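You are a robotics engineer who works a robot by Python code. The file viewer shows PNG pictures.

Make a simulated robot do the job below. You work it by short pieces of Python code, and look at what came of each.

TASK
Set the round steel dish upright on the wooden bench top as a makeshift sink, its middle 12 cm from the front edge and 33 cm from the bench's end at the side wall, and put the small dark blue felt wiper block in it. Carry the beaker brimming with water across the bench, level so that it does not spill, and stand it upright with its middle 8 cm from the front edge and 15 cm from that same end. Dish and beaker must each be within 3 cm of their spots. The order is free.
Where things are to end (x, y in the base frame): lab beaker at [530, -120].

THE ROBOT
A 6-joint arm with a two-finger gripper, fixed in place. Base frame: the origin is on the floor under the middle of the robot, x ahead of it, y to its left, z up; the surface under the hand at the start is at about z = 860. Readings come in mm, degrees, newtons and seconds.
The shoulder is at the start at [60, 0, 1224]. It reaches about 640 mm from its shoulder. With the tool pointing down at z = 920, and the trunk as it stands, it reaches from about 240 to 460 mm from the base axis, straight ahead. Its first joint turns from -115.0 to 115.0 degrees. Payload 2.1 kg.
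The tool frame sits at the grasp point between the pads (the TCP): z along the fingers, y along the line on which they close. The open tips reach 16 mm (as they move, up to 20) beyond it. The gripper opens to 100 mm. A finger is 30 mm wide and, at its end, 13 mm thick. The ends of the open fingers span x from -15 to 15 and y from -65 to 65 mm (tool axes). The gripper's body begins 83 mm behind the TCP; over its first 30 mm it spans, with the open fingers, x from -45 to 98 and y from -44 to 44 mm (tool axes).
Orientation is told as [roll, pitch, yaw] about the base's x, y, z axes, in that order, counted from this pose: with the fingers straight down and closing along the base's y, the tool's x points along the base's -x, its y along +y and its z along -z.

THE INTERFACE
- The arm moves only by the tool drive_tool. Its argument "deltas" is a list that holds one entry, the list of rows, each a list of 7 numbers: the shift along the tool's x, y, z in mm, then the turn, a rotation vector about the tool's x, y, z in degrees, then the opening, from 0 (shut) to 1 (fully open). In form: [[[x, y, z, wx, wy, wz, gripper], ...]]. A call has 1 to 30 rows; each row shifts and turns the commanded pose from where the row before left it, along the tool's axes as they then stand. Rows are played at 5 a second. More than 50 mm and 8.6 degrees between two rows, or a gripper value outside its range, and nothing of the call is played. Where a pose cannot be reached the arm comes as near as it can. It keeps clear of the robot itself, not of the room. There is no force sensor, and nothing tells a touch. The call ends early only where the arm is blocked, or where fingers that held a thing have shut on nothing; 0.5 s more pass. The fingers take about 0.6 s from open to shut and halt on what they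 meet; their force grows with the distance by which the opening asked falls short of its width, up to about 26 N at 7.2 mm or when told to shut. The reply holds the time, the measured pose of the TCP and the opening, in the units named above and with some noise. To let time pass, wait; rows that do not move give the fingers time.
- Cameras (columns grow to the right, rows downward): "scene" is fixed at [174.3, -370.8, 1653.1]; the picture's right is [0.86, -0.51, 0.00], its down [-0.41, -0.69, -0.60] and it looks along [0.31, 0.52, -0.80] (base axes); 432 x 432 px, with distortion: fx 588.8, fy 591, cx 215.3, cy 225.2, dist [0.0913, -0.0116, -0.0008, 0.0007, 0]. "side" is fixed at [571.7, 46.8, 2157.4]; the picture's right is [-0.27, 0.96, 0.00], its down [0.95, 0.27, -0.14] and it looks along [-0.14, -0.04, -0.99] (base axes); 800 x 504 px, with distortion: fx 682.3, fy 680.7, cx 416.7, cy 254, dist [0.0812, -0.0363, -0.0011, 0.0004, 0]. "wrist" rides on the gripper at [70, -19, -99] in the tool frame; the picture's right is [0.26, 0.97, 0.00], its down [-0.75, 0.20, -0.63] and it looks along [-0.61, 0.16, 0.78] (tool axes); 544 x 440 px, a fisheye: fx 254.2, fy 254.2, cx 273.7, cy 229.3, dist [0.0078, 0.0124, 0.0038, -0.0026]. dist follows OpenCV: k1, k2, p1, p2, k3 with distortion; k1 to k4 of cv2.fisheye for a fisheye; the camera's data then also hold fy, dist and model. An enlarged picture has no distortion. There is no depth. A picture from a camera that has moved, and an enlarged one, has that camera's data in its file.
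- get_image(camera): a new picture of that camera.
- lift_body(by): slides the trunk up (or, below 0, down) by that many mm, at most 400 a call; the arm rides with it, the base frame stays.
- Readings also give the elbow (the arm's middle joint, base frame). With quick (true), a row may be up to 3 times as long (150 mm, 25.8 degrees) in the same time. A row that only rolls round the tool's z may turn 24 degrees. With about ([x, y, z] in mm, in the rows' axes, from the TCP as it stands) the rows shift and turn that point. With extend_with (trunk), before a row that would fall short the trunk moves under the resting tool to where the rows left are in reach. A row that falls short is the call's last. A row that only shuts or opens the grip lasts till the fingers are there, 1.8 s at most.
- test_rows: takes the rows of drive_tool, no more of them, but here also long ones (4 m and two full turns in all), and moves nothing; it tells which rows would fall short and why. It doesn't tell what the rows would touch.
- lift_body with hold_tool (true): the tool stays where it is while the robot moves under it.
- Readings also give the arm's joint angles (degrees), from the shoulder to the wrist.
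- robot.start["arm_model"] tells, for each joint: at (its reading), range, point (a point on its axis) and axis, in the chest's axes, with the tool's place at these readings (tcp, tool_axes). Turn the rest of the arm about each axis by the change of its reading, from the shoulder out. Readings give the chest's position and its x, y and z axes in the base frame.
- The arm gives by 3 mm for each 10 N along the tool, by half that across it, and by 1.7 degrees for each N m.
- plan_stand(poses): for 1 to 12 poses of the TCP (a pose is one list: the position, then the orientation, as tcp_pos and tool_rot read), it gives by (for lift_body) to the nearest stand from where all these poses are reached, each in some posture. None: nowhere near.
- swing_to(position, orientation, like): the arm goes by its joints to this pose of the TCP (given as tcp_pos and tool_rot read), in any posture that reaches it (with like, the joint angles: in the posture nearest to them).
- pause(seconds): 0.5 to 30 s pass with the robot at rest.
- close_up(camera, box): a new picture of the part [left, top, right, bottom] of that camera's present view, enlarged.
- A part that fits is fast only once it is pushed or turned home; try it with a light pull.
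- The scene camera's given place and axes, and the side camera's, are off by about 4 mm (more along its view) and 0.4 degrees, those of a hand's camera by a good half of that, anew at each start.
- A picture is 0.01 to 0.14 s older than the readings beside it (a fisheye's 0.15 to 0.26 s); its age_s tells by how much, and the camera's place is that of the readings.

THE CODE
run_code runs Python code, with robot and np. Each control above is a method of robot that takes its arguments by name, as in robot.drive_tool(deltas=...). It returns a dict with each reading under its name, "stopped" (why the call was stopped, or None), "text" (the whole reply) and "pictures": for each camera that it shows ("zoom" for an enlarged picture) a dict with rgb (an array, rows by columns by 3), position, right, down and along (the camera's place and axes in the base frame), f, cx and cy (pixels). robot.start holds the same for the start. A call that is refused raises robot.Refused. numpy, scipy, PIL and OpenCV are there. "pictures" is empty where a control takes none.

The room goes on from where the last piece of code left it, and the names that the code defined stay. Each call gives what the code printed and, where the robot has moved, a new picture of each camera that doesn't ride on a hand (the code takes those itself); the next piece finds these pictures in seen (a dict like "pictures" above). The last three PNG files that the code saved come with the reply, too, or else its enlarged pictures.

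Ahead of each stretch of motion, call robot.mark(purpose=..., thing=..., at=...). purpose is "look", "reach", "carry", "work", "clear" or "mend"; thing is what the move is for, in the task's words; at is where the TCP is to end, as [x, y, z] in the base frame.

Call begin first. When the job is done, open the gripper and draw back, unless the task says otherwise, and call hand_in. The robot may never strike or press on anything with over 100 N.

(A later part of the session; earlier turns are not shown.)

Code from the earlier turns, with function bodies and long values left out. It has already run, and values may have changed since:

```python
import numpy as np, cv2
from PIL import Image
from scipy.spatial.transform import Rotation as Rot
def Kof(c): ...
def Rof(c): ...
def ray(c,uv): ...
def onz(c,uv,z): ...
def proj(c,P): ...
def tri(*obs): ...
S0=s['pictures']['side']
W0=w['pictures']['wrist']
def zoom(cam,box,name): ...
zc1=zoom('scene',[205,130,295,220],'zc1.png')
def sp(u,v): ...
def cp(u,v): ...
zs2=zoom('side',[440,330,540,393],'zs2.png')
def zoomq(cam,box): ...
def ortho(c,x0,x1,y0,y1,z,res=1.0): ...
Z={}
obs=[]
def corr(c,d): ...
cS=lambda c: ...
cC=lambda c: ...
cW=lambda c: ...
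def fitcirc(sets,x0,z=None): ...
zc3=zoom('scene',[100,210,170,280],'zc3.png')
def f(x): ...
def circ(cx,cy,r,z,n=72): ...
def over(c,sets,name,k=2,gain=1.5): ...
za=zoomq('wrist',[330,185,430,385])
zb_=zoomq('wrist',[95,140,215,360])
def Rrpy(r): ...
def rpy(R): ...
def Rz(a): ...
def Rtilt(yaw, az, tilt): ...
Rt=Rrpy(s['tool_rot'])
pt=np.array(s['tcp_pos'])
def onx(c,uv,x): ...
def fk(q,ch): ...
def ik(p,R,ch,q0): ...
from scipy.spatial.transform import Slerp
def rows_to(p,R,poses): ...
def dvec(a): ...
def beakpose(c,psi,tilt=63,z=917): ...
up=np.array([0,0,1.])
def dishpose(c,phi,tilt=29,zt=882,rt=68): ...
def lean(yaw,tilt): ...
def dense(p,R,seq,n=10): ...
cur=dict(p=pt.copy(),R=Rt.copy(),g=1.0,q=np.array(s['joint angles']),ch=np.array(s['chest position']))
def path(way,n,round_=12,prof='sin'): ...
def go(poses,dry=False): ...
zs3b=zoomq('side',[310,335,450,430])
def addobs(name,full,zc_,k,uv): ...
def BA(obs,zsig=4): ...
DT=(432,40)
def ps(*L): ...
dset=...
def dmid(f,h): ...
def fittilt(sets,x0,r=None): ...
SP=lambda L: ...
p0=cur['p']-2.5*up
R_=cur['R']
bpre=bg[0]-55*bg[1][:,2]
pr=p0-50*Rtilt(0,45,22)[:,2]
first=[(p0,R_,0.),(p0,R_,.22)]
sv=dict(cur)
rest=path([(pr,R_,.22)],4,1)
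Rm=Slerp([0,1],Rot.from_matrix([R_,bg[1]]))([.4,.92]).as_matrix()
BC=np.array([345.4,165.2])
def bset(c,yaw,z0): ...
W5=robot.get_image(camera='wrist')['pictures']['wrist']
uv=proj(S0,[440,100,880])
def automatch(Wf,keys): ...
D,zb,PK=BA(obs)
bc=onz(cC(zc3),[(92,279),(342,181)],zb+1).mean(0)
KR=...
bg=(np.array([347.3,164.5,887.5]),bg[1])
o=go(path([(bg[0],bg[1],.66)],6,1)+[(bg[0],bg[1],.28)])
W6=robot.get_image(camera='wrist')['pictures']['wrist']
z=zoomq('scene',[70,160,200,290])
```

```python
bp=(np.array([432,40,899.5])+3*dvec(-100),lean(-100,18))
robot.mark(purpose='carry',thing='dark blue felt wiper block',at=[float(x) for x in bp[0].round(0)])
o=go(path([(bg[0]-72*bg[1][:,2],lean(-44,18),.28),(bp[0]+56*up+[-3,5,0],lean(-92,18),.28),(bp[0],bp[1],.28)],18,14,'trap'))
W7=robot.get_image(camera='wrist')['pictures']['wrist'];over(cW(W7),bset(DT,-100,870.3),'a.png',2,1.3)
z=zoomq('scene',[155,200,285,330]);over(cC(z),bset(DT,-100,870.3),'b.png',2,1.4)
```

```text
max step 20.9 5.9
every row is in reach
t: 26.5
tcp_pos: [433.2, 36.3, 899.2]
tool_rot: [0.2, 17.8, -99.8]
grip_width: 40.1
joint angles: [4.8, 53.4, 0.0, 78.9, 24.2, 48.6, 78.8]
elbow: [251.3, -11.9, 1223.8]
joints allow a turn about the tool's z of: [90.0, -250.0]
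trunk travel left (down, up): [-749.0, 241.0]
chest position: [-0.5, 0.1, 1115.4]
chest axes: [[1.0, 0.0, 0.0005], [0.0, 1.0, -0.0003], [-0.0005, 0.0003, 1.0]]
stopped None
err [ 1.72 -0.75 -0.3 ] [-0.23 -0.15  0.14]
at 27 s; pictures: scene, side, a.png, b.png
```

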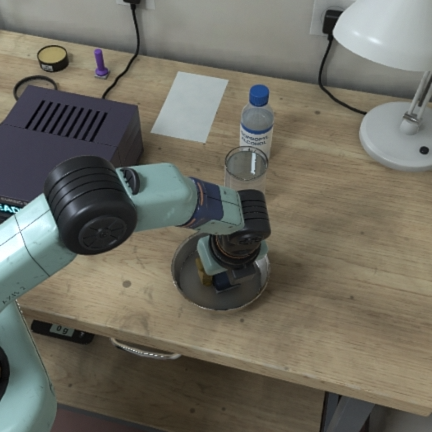

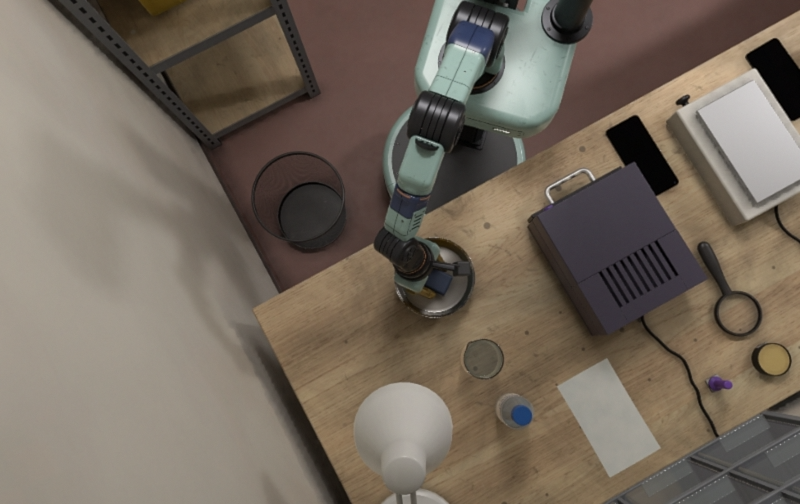

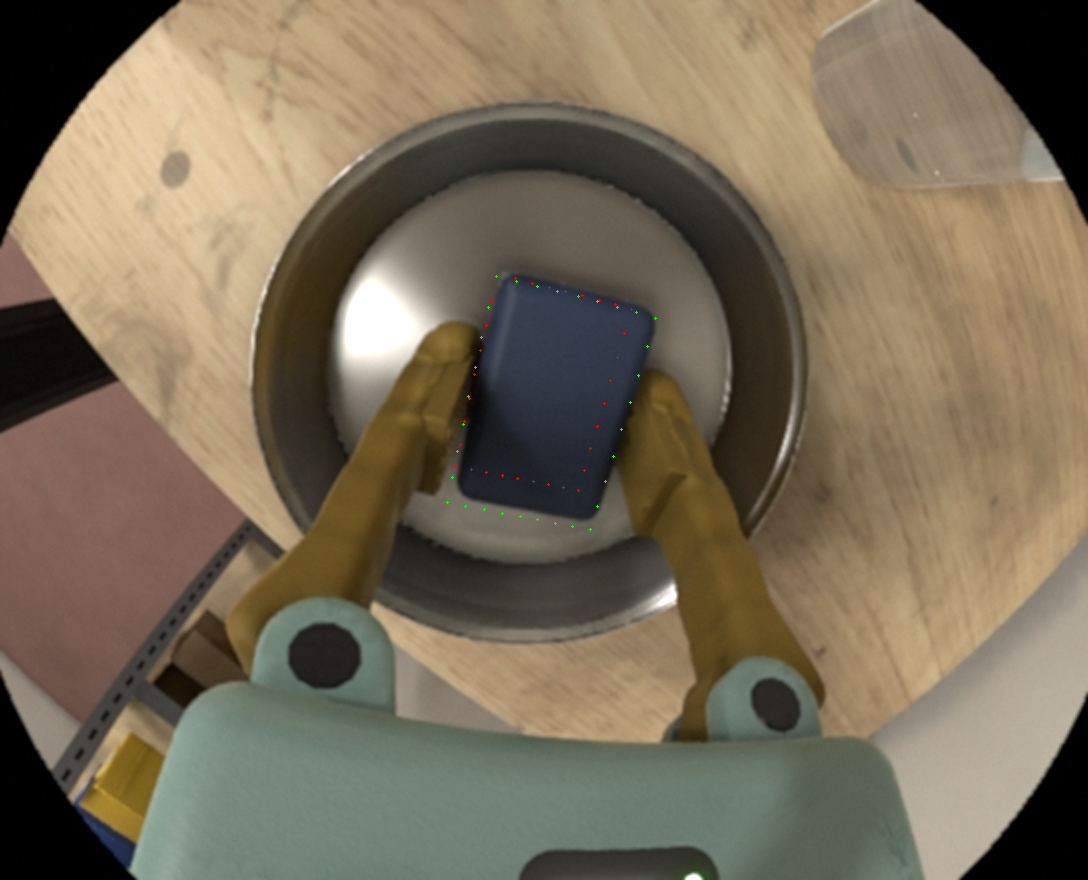

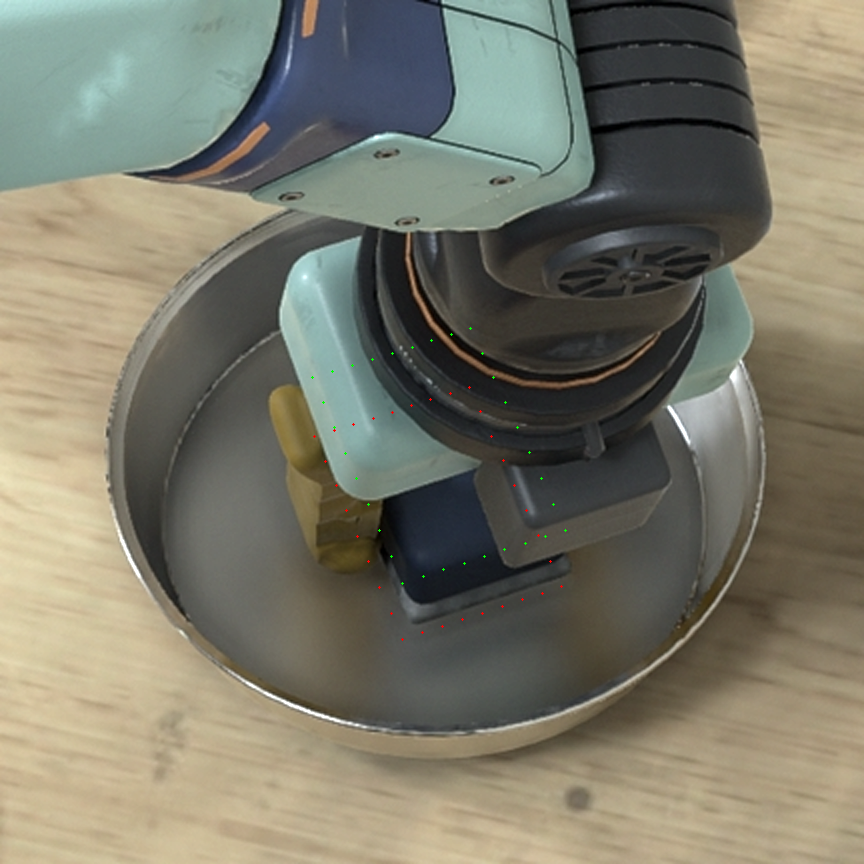

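```python
KC=KR[0][:2]
kg=beakpose(KC,36,61,918)
p0=cur['p']-1.0*up;R_=cur['R']
pr=p0+50*up+[2,2,0]
robot.mark(purpose='clear',thing='dark blue felt wiper block',at=[float(x) for x in pr.round(0)])
first=[(p0,R_,.58),(p0,R_,.58),(p0,R_,.58)]
sv=dict(cur);cur.update(p=p0,g=.58);rest=path([(pr,lean(-103,21),.62)],4,1);cur.update(sv)
o=go(first+rest)
robot.mark(purpose='reach',thing='beaker brimming with water',at=[float(x) for x in kg[0].round(0)])
kpre=kg[0]-85*kg[1][:,2]
o=go(path([(kg[0]-105*kg[1][:,2],kg[1],1.),(kpre,kg[1],1.)],12,12,'trap'))
def kset(c,h=0): return [circ(*c,35.5,953+h),circ(*c,33.7,zb+1+h),circ(*c,32.7,943.7+h)]
W8=robot.get_image(camera='wrist')['pictures']['wrist'];over(cW(W8),kset(KC)+[np.array([[*v,zb] for v in PK.values()])],'a.png',2,1.3)
uv=proj(S0,[480,100,880]);z=zoomq('side',[uv[0]-130,uv[1]-80,uv[0]+130,uv[1]+100]);over(cS(z),dset(DT)[:1]+kset(KC)[:1],'b.png',2,1.4)
```

```text
max step 17.7 1.5
every row is in reach
t: 28.6
tcp_pos: [434.8, 39.0, 946.5]
tool_rot: [0.0, 20.7, -103.2]
grip_width: 61.5
joint angles: [5.9, 46.1, 0.0, 79.6, 25.7, 54.5, 82.1]
elbow: [235.6, -18.0, 1248.7]
joints allow a turn about the tool's z of: [90.0, -250.0]
trunk travel left (down, up): [-749.0, 241.0]
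chest position: [0.1, 0.0, 1115.3]
chest axes: [[1.0, 0.0, -0.0001], [0.0, 1.0, -0.0001], [0.0001, 0.0001, 1.0]]
stopped None
err [ 1.32 -0.05 -2.  ] [-0.29  0.07 -0.2 ]
max step 11.1 6.9
every row is in reach
t: 31.3
tcp_pos: [495.1, 119.1, 957.3]
tool_rot: [-0.6, 60.9, -144.7]
grip_width: 99.3
joint angles: [-1.0, 47.0, 0.0, 112.4, 134.7, 45.1, 16.9]
elbow: [237.9, 3.2, 1244.7]
joints allow a turn about the tool's z of: [150.0, -190.0]
trunk travel left (down, up): [-749.0, 241.0]
chest position: [0.1, 0.0, 1115.3]
chest axes: [[1.0, 0.0, -0.0001], [0.0, 1.0, -0.0002], [0.0001, 0.0002, 1.0]]
stopped None
err [ 2.43  1.27 -1.91] [ 0.18  0.25 -0.18]
at 31 s; pictures: scene, side, a.png, b.png
```

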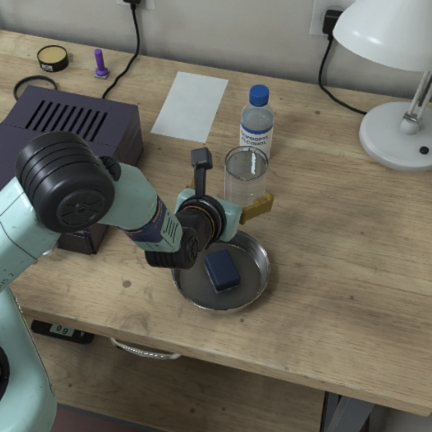

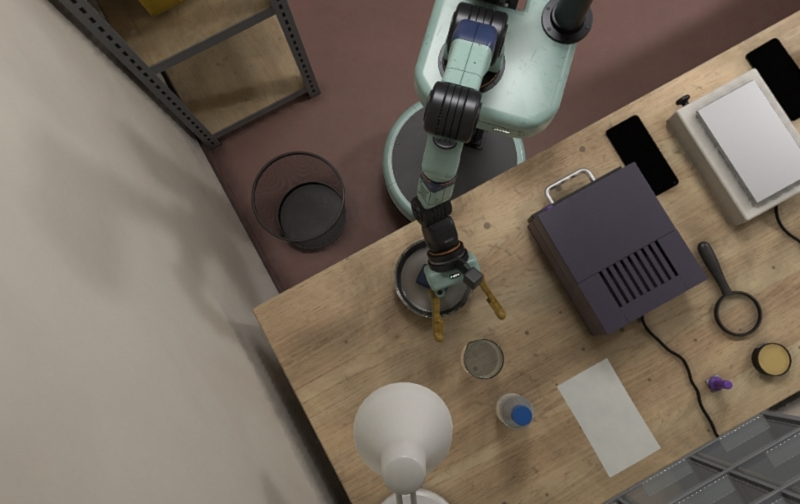

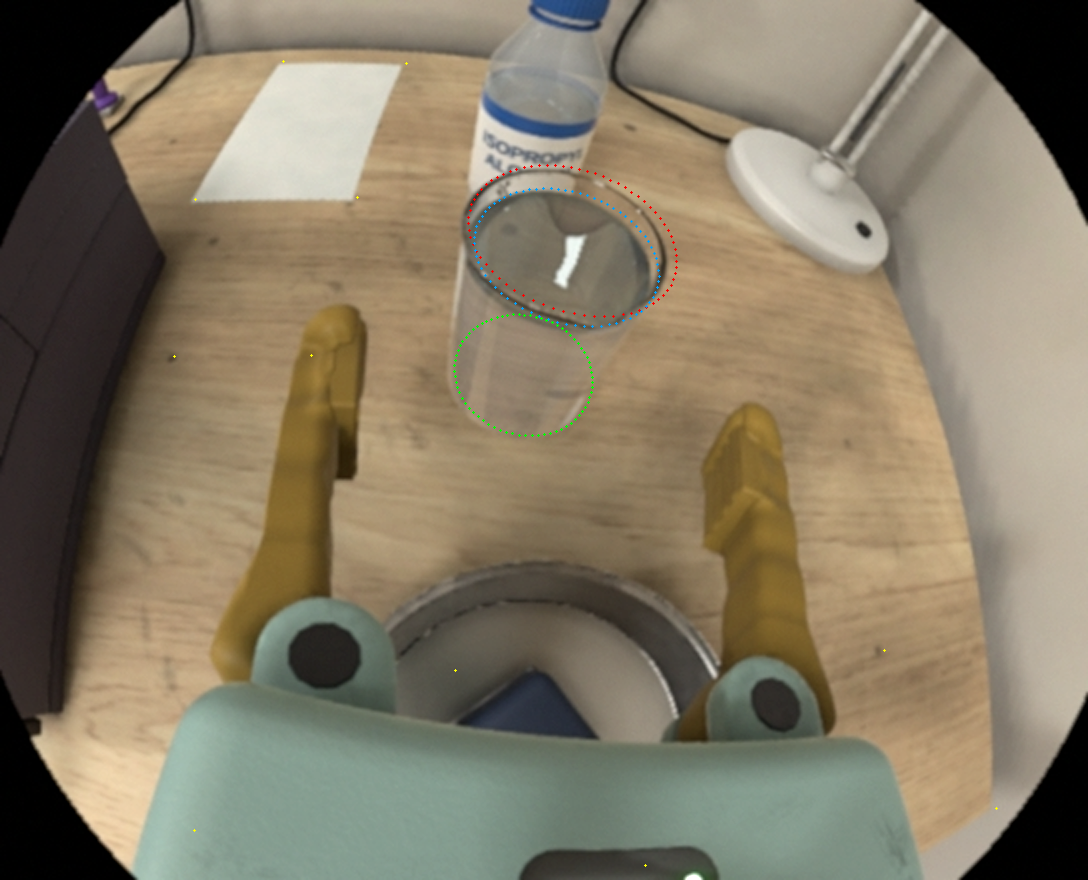

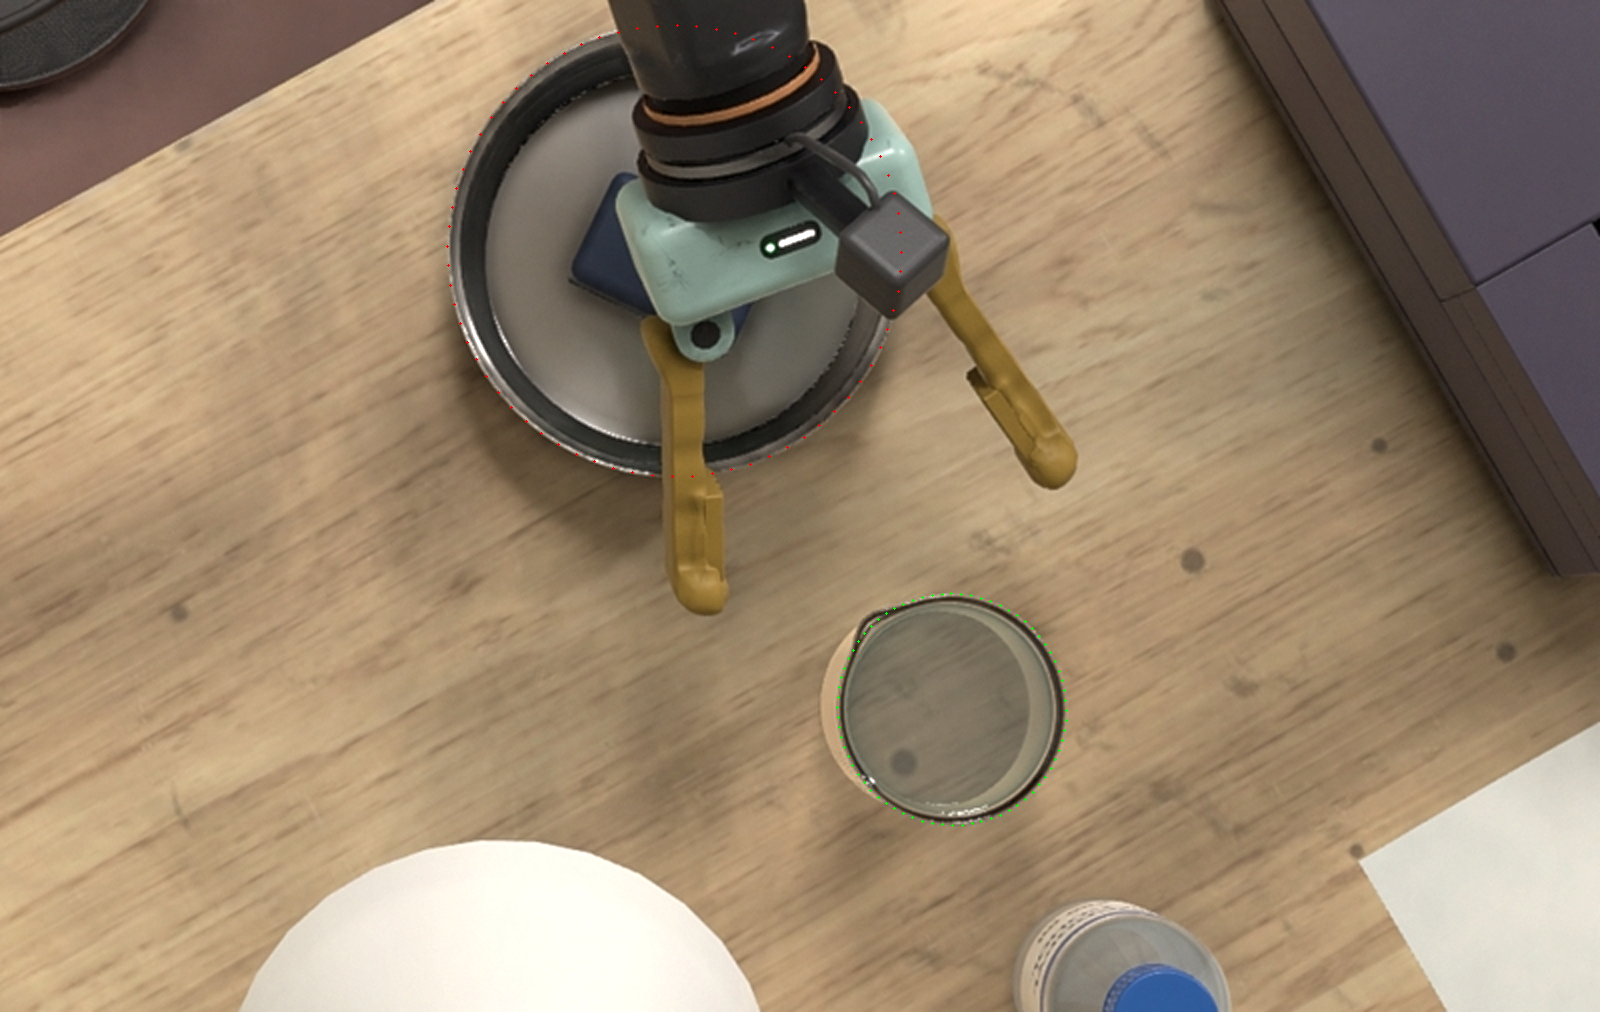

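```python
W8=robot.get_image(camera='wrist')['pictures']['wrist']
automatch(W8,['k4','paperA','paperB','k7'])
def tocam(c,uv): return ray(c,uv)[0]@Rof(c).T
Rc=Rof(W0)@Rt;pc=np.array([70.,-19,-99]);print(Rc,(W0['position']-pt)@Rt)
pc=(W0['position']-pt)@Rt
pairs=[(tocam(za,sp(548,822)),tocam(zb_,sp(630,850))),(tocam(za,sp(420,283)),tocam(zb_,sp(722,320))),(tocam(za,sp(332,412)),tocam(zb_,sp(724,468)))]
def symy(d,x):
    c=corr(dict(position=pc,right=Rc[0],down=Rc[1],along=Rc[2]),d);out=[]
    for (a,b),xx in zip(pairs,x):
        Q=[]
        for v in(a,b):
            v=v@Rof(c);Q.append(c['position']+v*(xx-c['position'][0])/v[0])
        out.append(np.array(Q))
    return out
print(symy(D['wrist'],[16,12,-12]))
zw9=zoomq('wrist',[200,70,360,230]);over(cW(zw9),kset(KC),'a.png',2,1.3)
uv=proj(S0,[520,135,950]);zs9=zoomq('side',[uv[0]-80,uv[1]-55,uv[0]+80,uv[1]+55]);over(cS(zs9),kset(KC)[:1]+[np.array(o['tcp_pos'])+np.outer(np.arange(-90,120,5),Rrpy(o['tool_rot'])[:,2])],'b.png',2,1.4)
```

```text
k4 [-2.  -0.5] 0.99
paperA [-3.75 -0.75] 0.99
paperB [-3.   -1.25] 1.0
k7 [-3.5  4. ] 0.89
[[ 0.26  0.97 -0.  ]
 [-0.75  0.2  -0.63]
 [-0.61  0.16  0.78]] [ 69.36 -19.85 -97.89]
[array([[ 16.  ,  25.74, -77.4 ],
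       [ 16.  , -31.77, -77.29]]), array([[ 12.  ,  38.23, -25.99],
       [ 12.  , -42.84, -25.51]]), array([[-12.  ,  42.12, -21.29],
       [-12.  , -43.89, -20.44]])]
at 31 s; pictures: a.png, b.png
```

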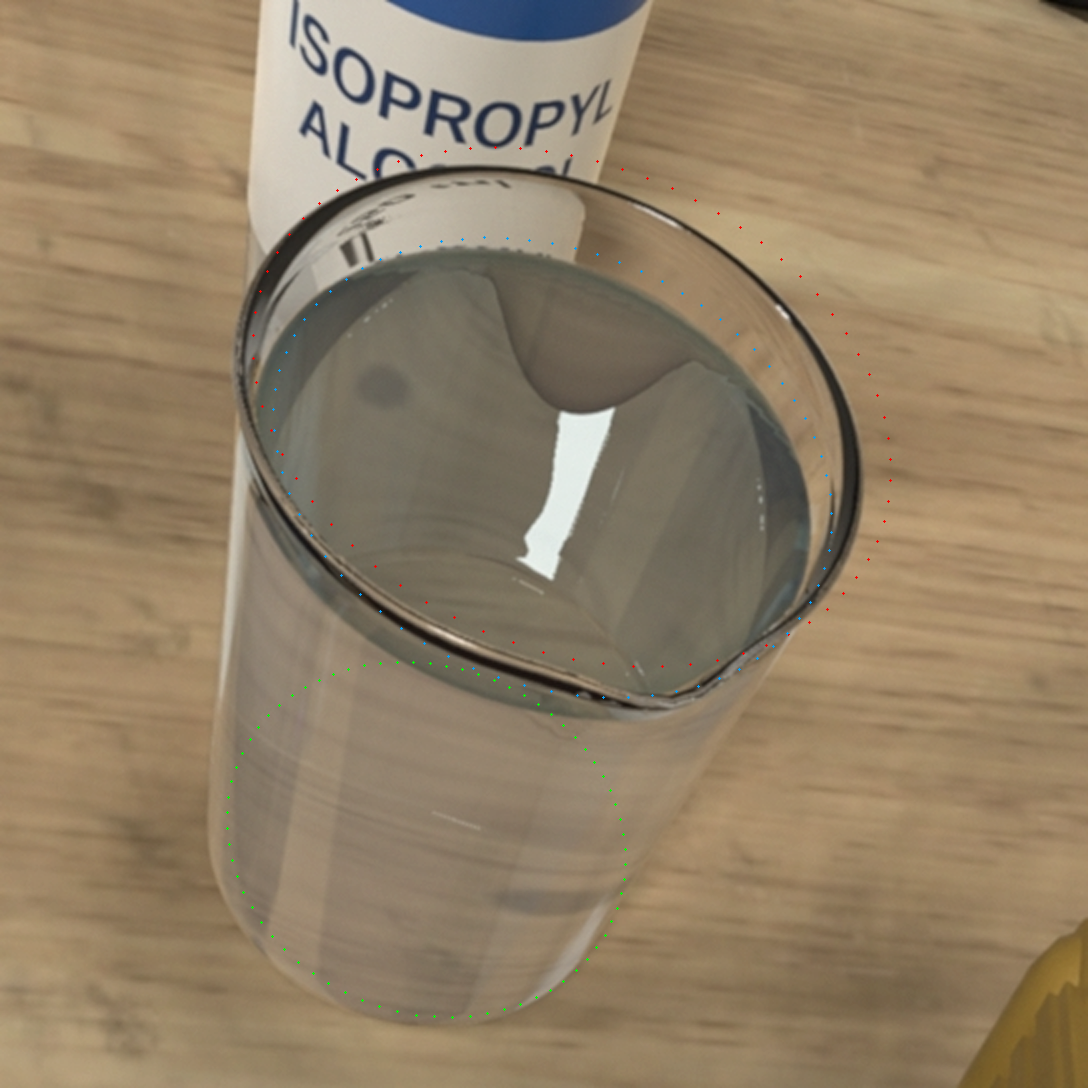

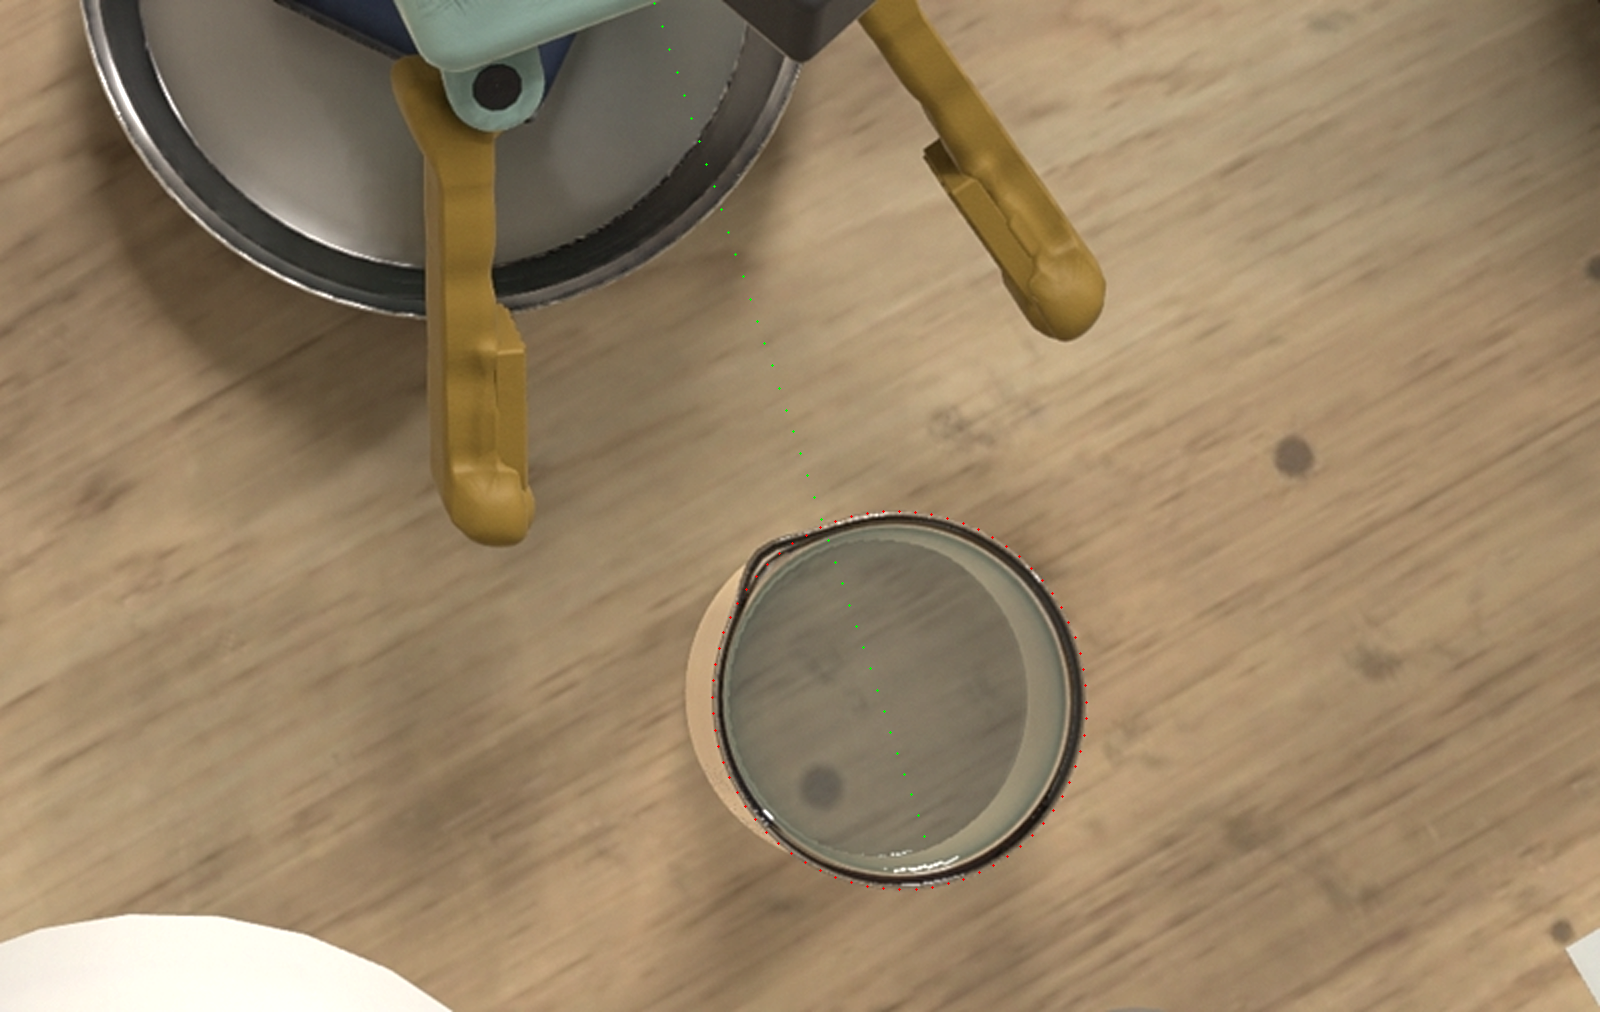

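```python
kg=(kg[0]+1.5*dvec(126),kg[1])
o=go(path([(kg[0],kg[1],1.)],9,1))
uv=proj(S0,[545,155,950]);zs9=zoomq('side',[uv[0]-70,uv[1]-48,uv[0]+70,uv[1]+48]);over(cS(zs9),[circ(*KC,35.5,953),circ(*KC,33.7,928)],'b.png',2,1.4)
W9=robot.get_image(camera='wrist')['pictures']['wrist'];over(cW(W9),kset(KC),'a.png',2,1.3)
```

```text
max step 14.8 0.0
every row is in reach
t: 33.3
tcp_pos: [553.2, 161.9, 916.6]
tool_rot: [-0.6, 60.9, -144.7]
grip_width: 99.3
joint angles: [-8.3, 65.4, 0.0, 83.2, 134.7, 35.2, 25.4]
elbow: [270.5, 28.0, 1180.4]
joints allow a turn about the tool's z of: [140.0, -190.0]
trunk travel left (down, up): [-749.0, 241.0]
chest position: [0.1, 0.1, 1115.3]
chest axes: [[1.0, 0.0, -0.0001], [0.0, 1.0, -0.0003], [0.0001, 0.0003, 1.0]]
stopped None
err [ 1.26 -0.85 -1.4 ] [ 0.18  0.25 -0.18]
at 33 s; pictures: scene, side, b.png, a.png
```

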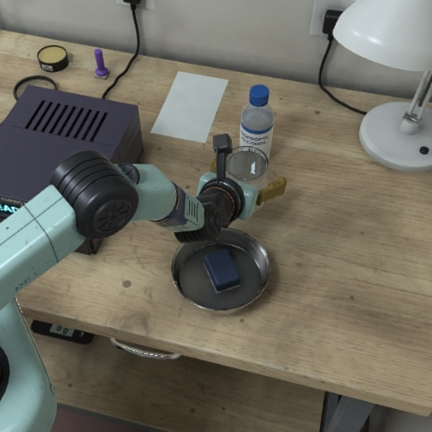

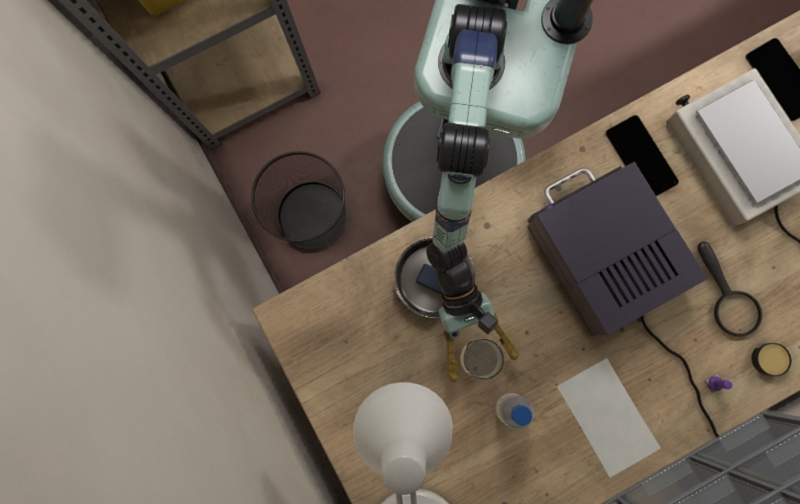

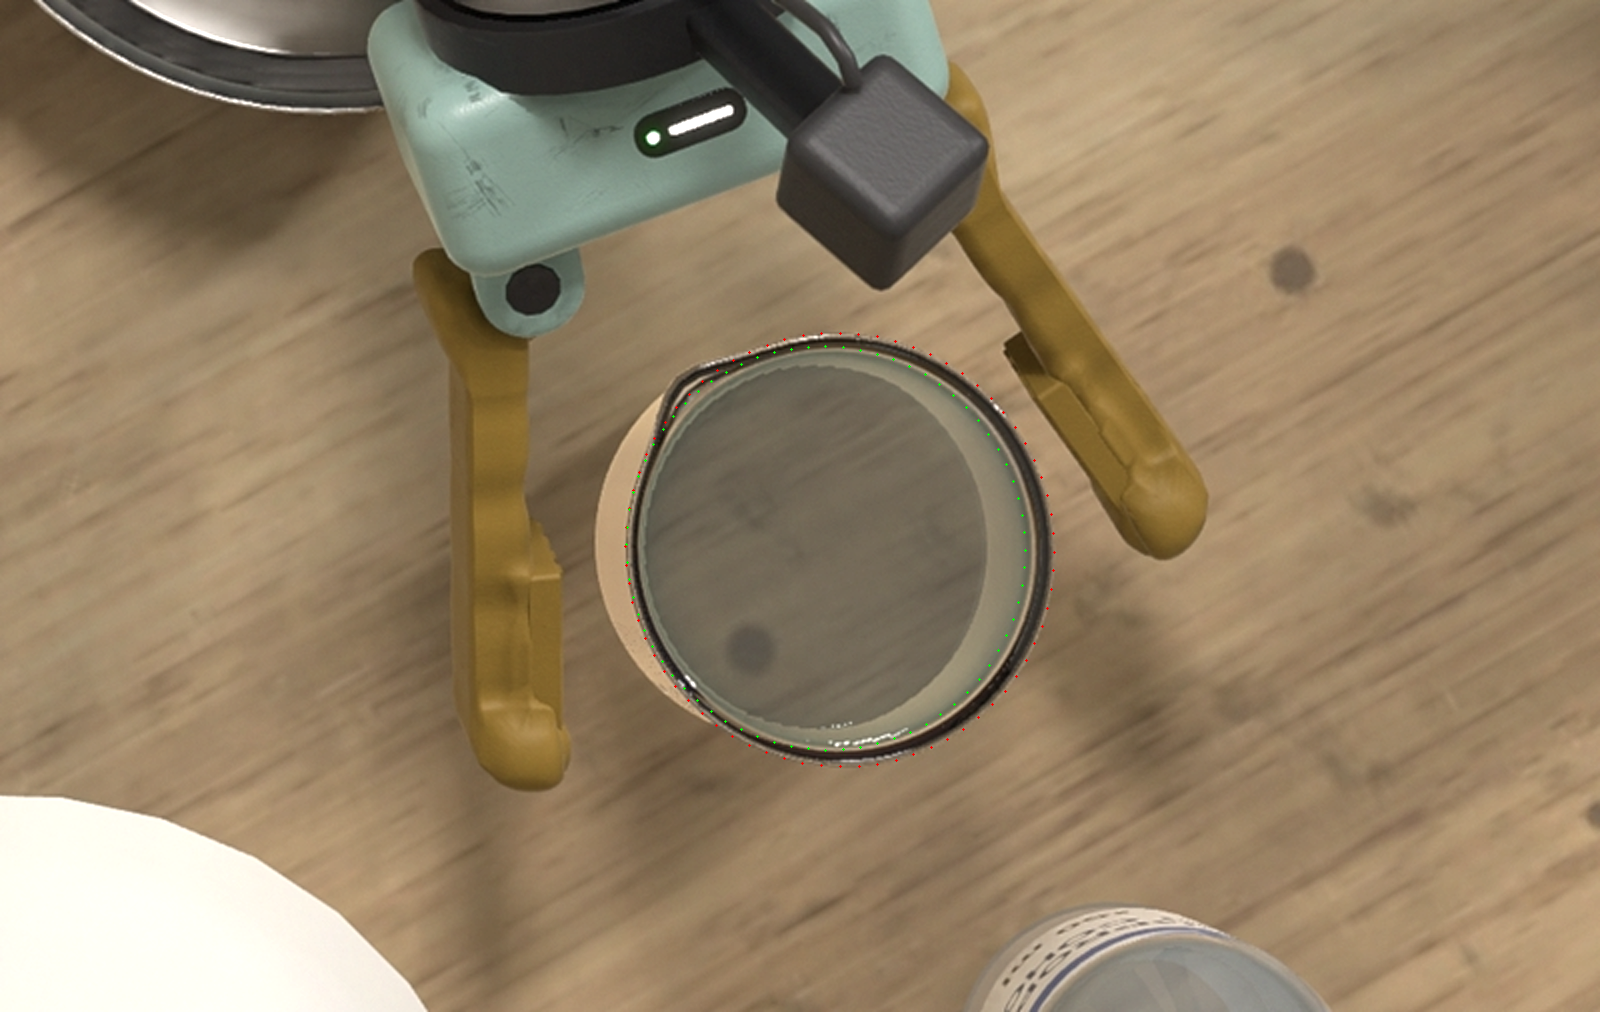

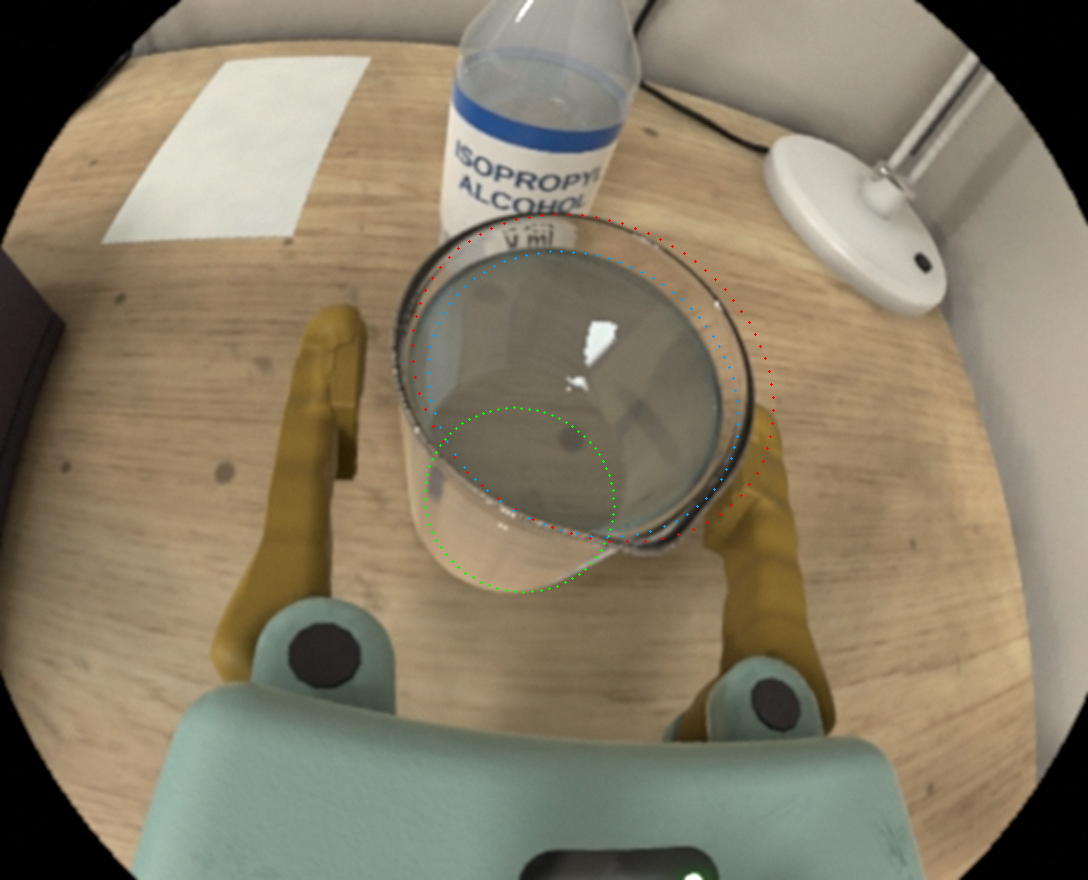

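```python
o=go([(kg[0],kg[1],g) for g in (.86,.76,.72,.68,.64,.55)])
ok=o
uv=proj(S0,[545,155,950]);zs9=zoomq('side',[uv[0]-70,uv[1]-48,uv[0]+70,uv[1]+48]);over(cS(zs9),[circ(*KC,35.5,953),circ(*KC,33.7,zb+1)],'b.png',2,1.4)
W10=robot.get_image(camera='wrist')['pictures']['wrist'];over(cW(W10),kset(KC),'a.png',2,1.3)
```

```text
max step 0.0 0.0
every row is in reach
t: 35.7
tcp_pos: [553.2, 161.7, 917.1]
tool_rot: [-0.6, 60.9, -144.7]
grip_width: 72.5
joint angles: [-8.3, 65.3, 0.0, 83.2, 134.7, 35.1, 25.4]
elbow: [267.2, 28.9, 1181.1]
joints allow a turn about the tool's z of: [140.0, -190.0]
trunk travel left (down, up): [-749.0, 241.0]
chest position: [-0.0, -0.1, 1115.3]
chest axes: [[1.0, -0.0001, 0.0], [0.0001, 1.0, -0.0001], [0.0, 0.0001, 1.0]]
stopped None
err [ 1.26 -1.05 -0.9 ] [ 0.18  0.25 -0.18]
at 36 s; pictures: scene, side, b.png, a.png
```

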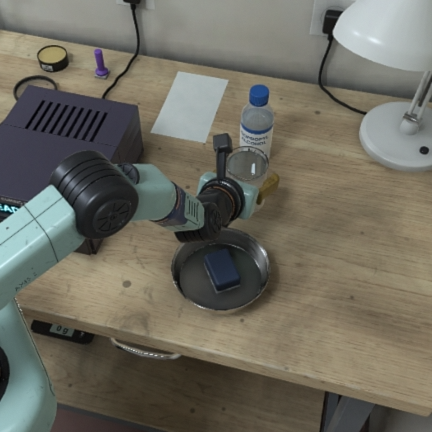

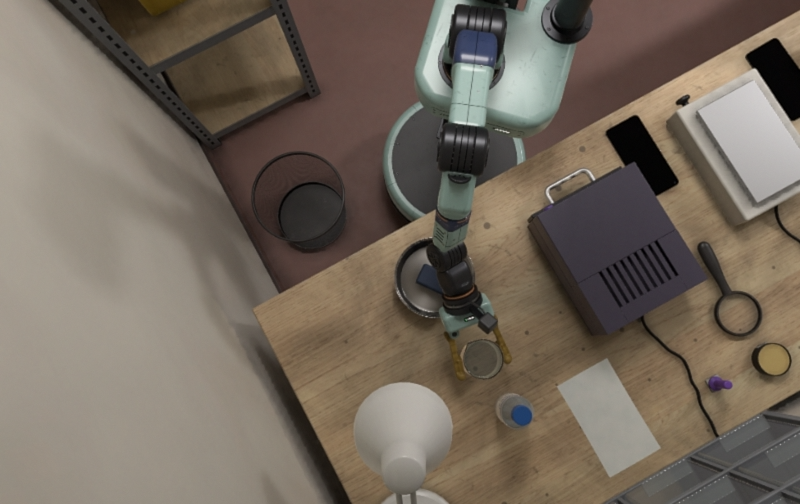

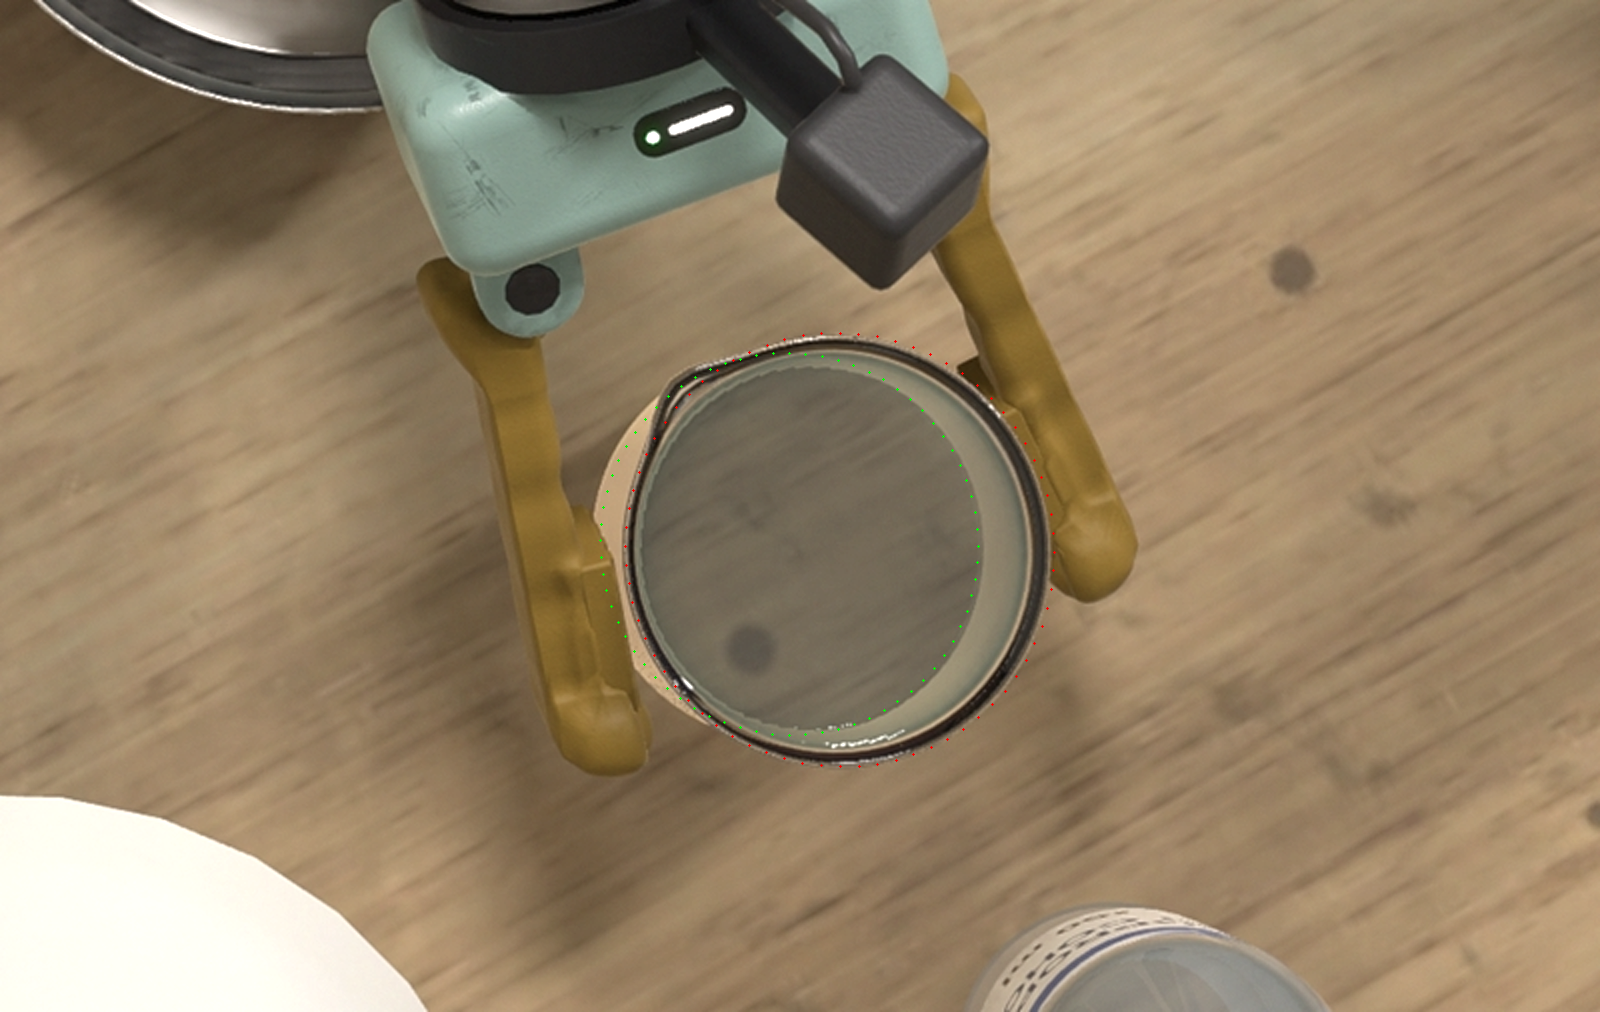

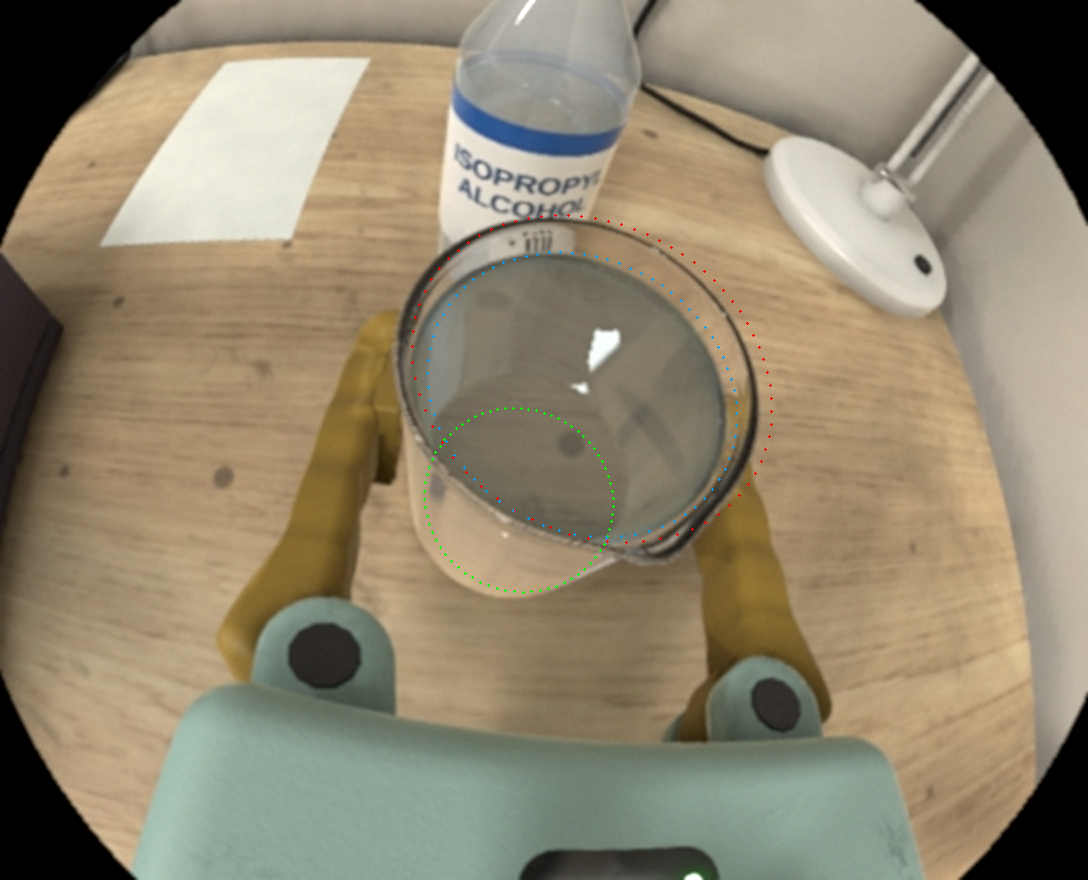

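```python
KT=np.array([530.8,-116.5])
robot.mark(purpose='carry',thing='beaker brimming with water',at=[531.,-116.,918.])
o=go(path([(kg[0]+45*up,kg[1],.55)],10,1,'jerk'))
W11=robot.get_image(camera='wrist')['pictures']['wrist']
Image.fromarray(np.hstack([cv2.resize(a['rgb'][80:320,160:420],None,fx=3,fy=3,interpolation=cv2.INTER_CUBIC) for a in (W10,W11)])).save('a.png')
uv=proj(S0,[545,155,990]);zs9=zoomq('side',[uv[0]-70,uv[1]-48,uv[0]+70,uv[1]+48]);over(cS(zs9),kset(KC,43)[:2],'b.png',2,1.4)
```

```text
max step 8.2 0.0
every row is in reach
t: 37.9
tcp_pos: [554.5, 162.5, 961.0]
tool_rot: [-0.5, 60.9, -144.5]
grip_width: 72.5
joint angles: [-8.2, 56.2, 0.0, 87.4, 129.1, 31.9, 32.1]
elbow: [256.3, 27.0, 1214.0]
joints allow a turn about the tool's z of: [140.0, -200.0]
trunk travel left (down, up): [-749.0, 241.0]
chest position: [1.7, 1.7, 1116.1]
chest axes: [[1.0, 0.0, -0.0007], [0.0, 1.0, -0.0004], [0.0007, 0.0004, 1.0]]
stopped None
err [ 2.56 -0.25 -2.  ] [ 0.14  0.22 -0.06]
at 38 s; pictures: scene, side, a.png, b.png
```

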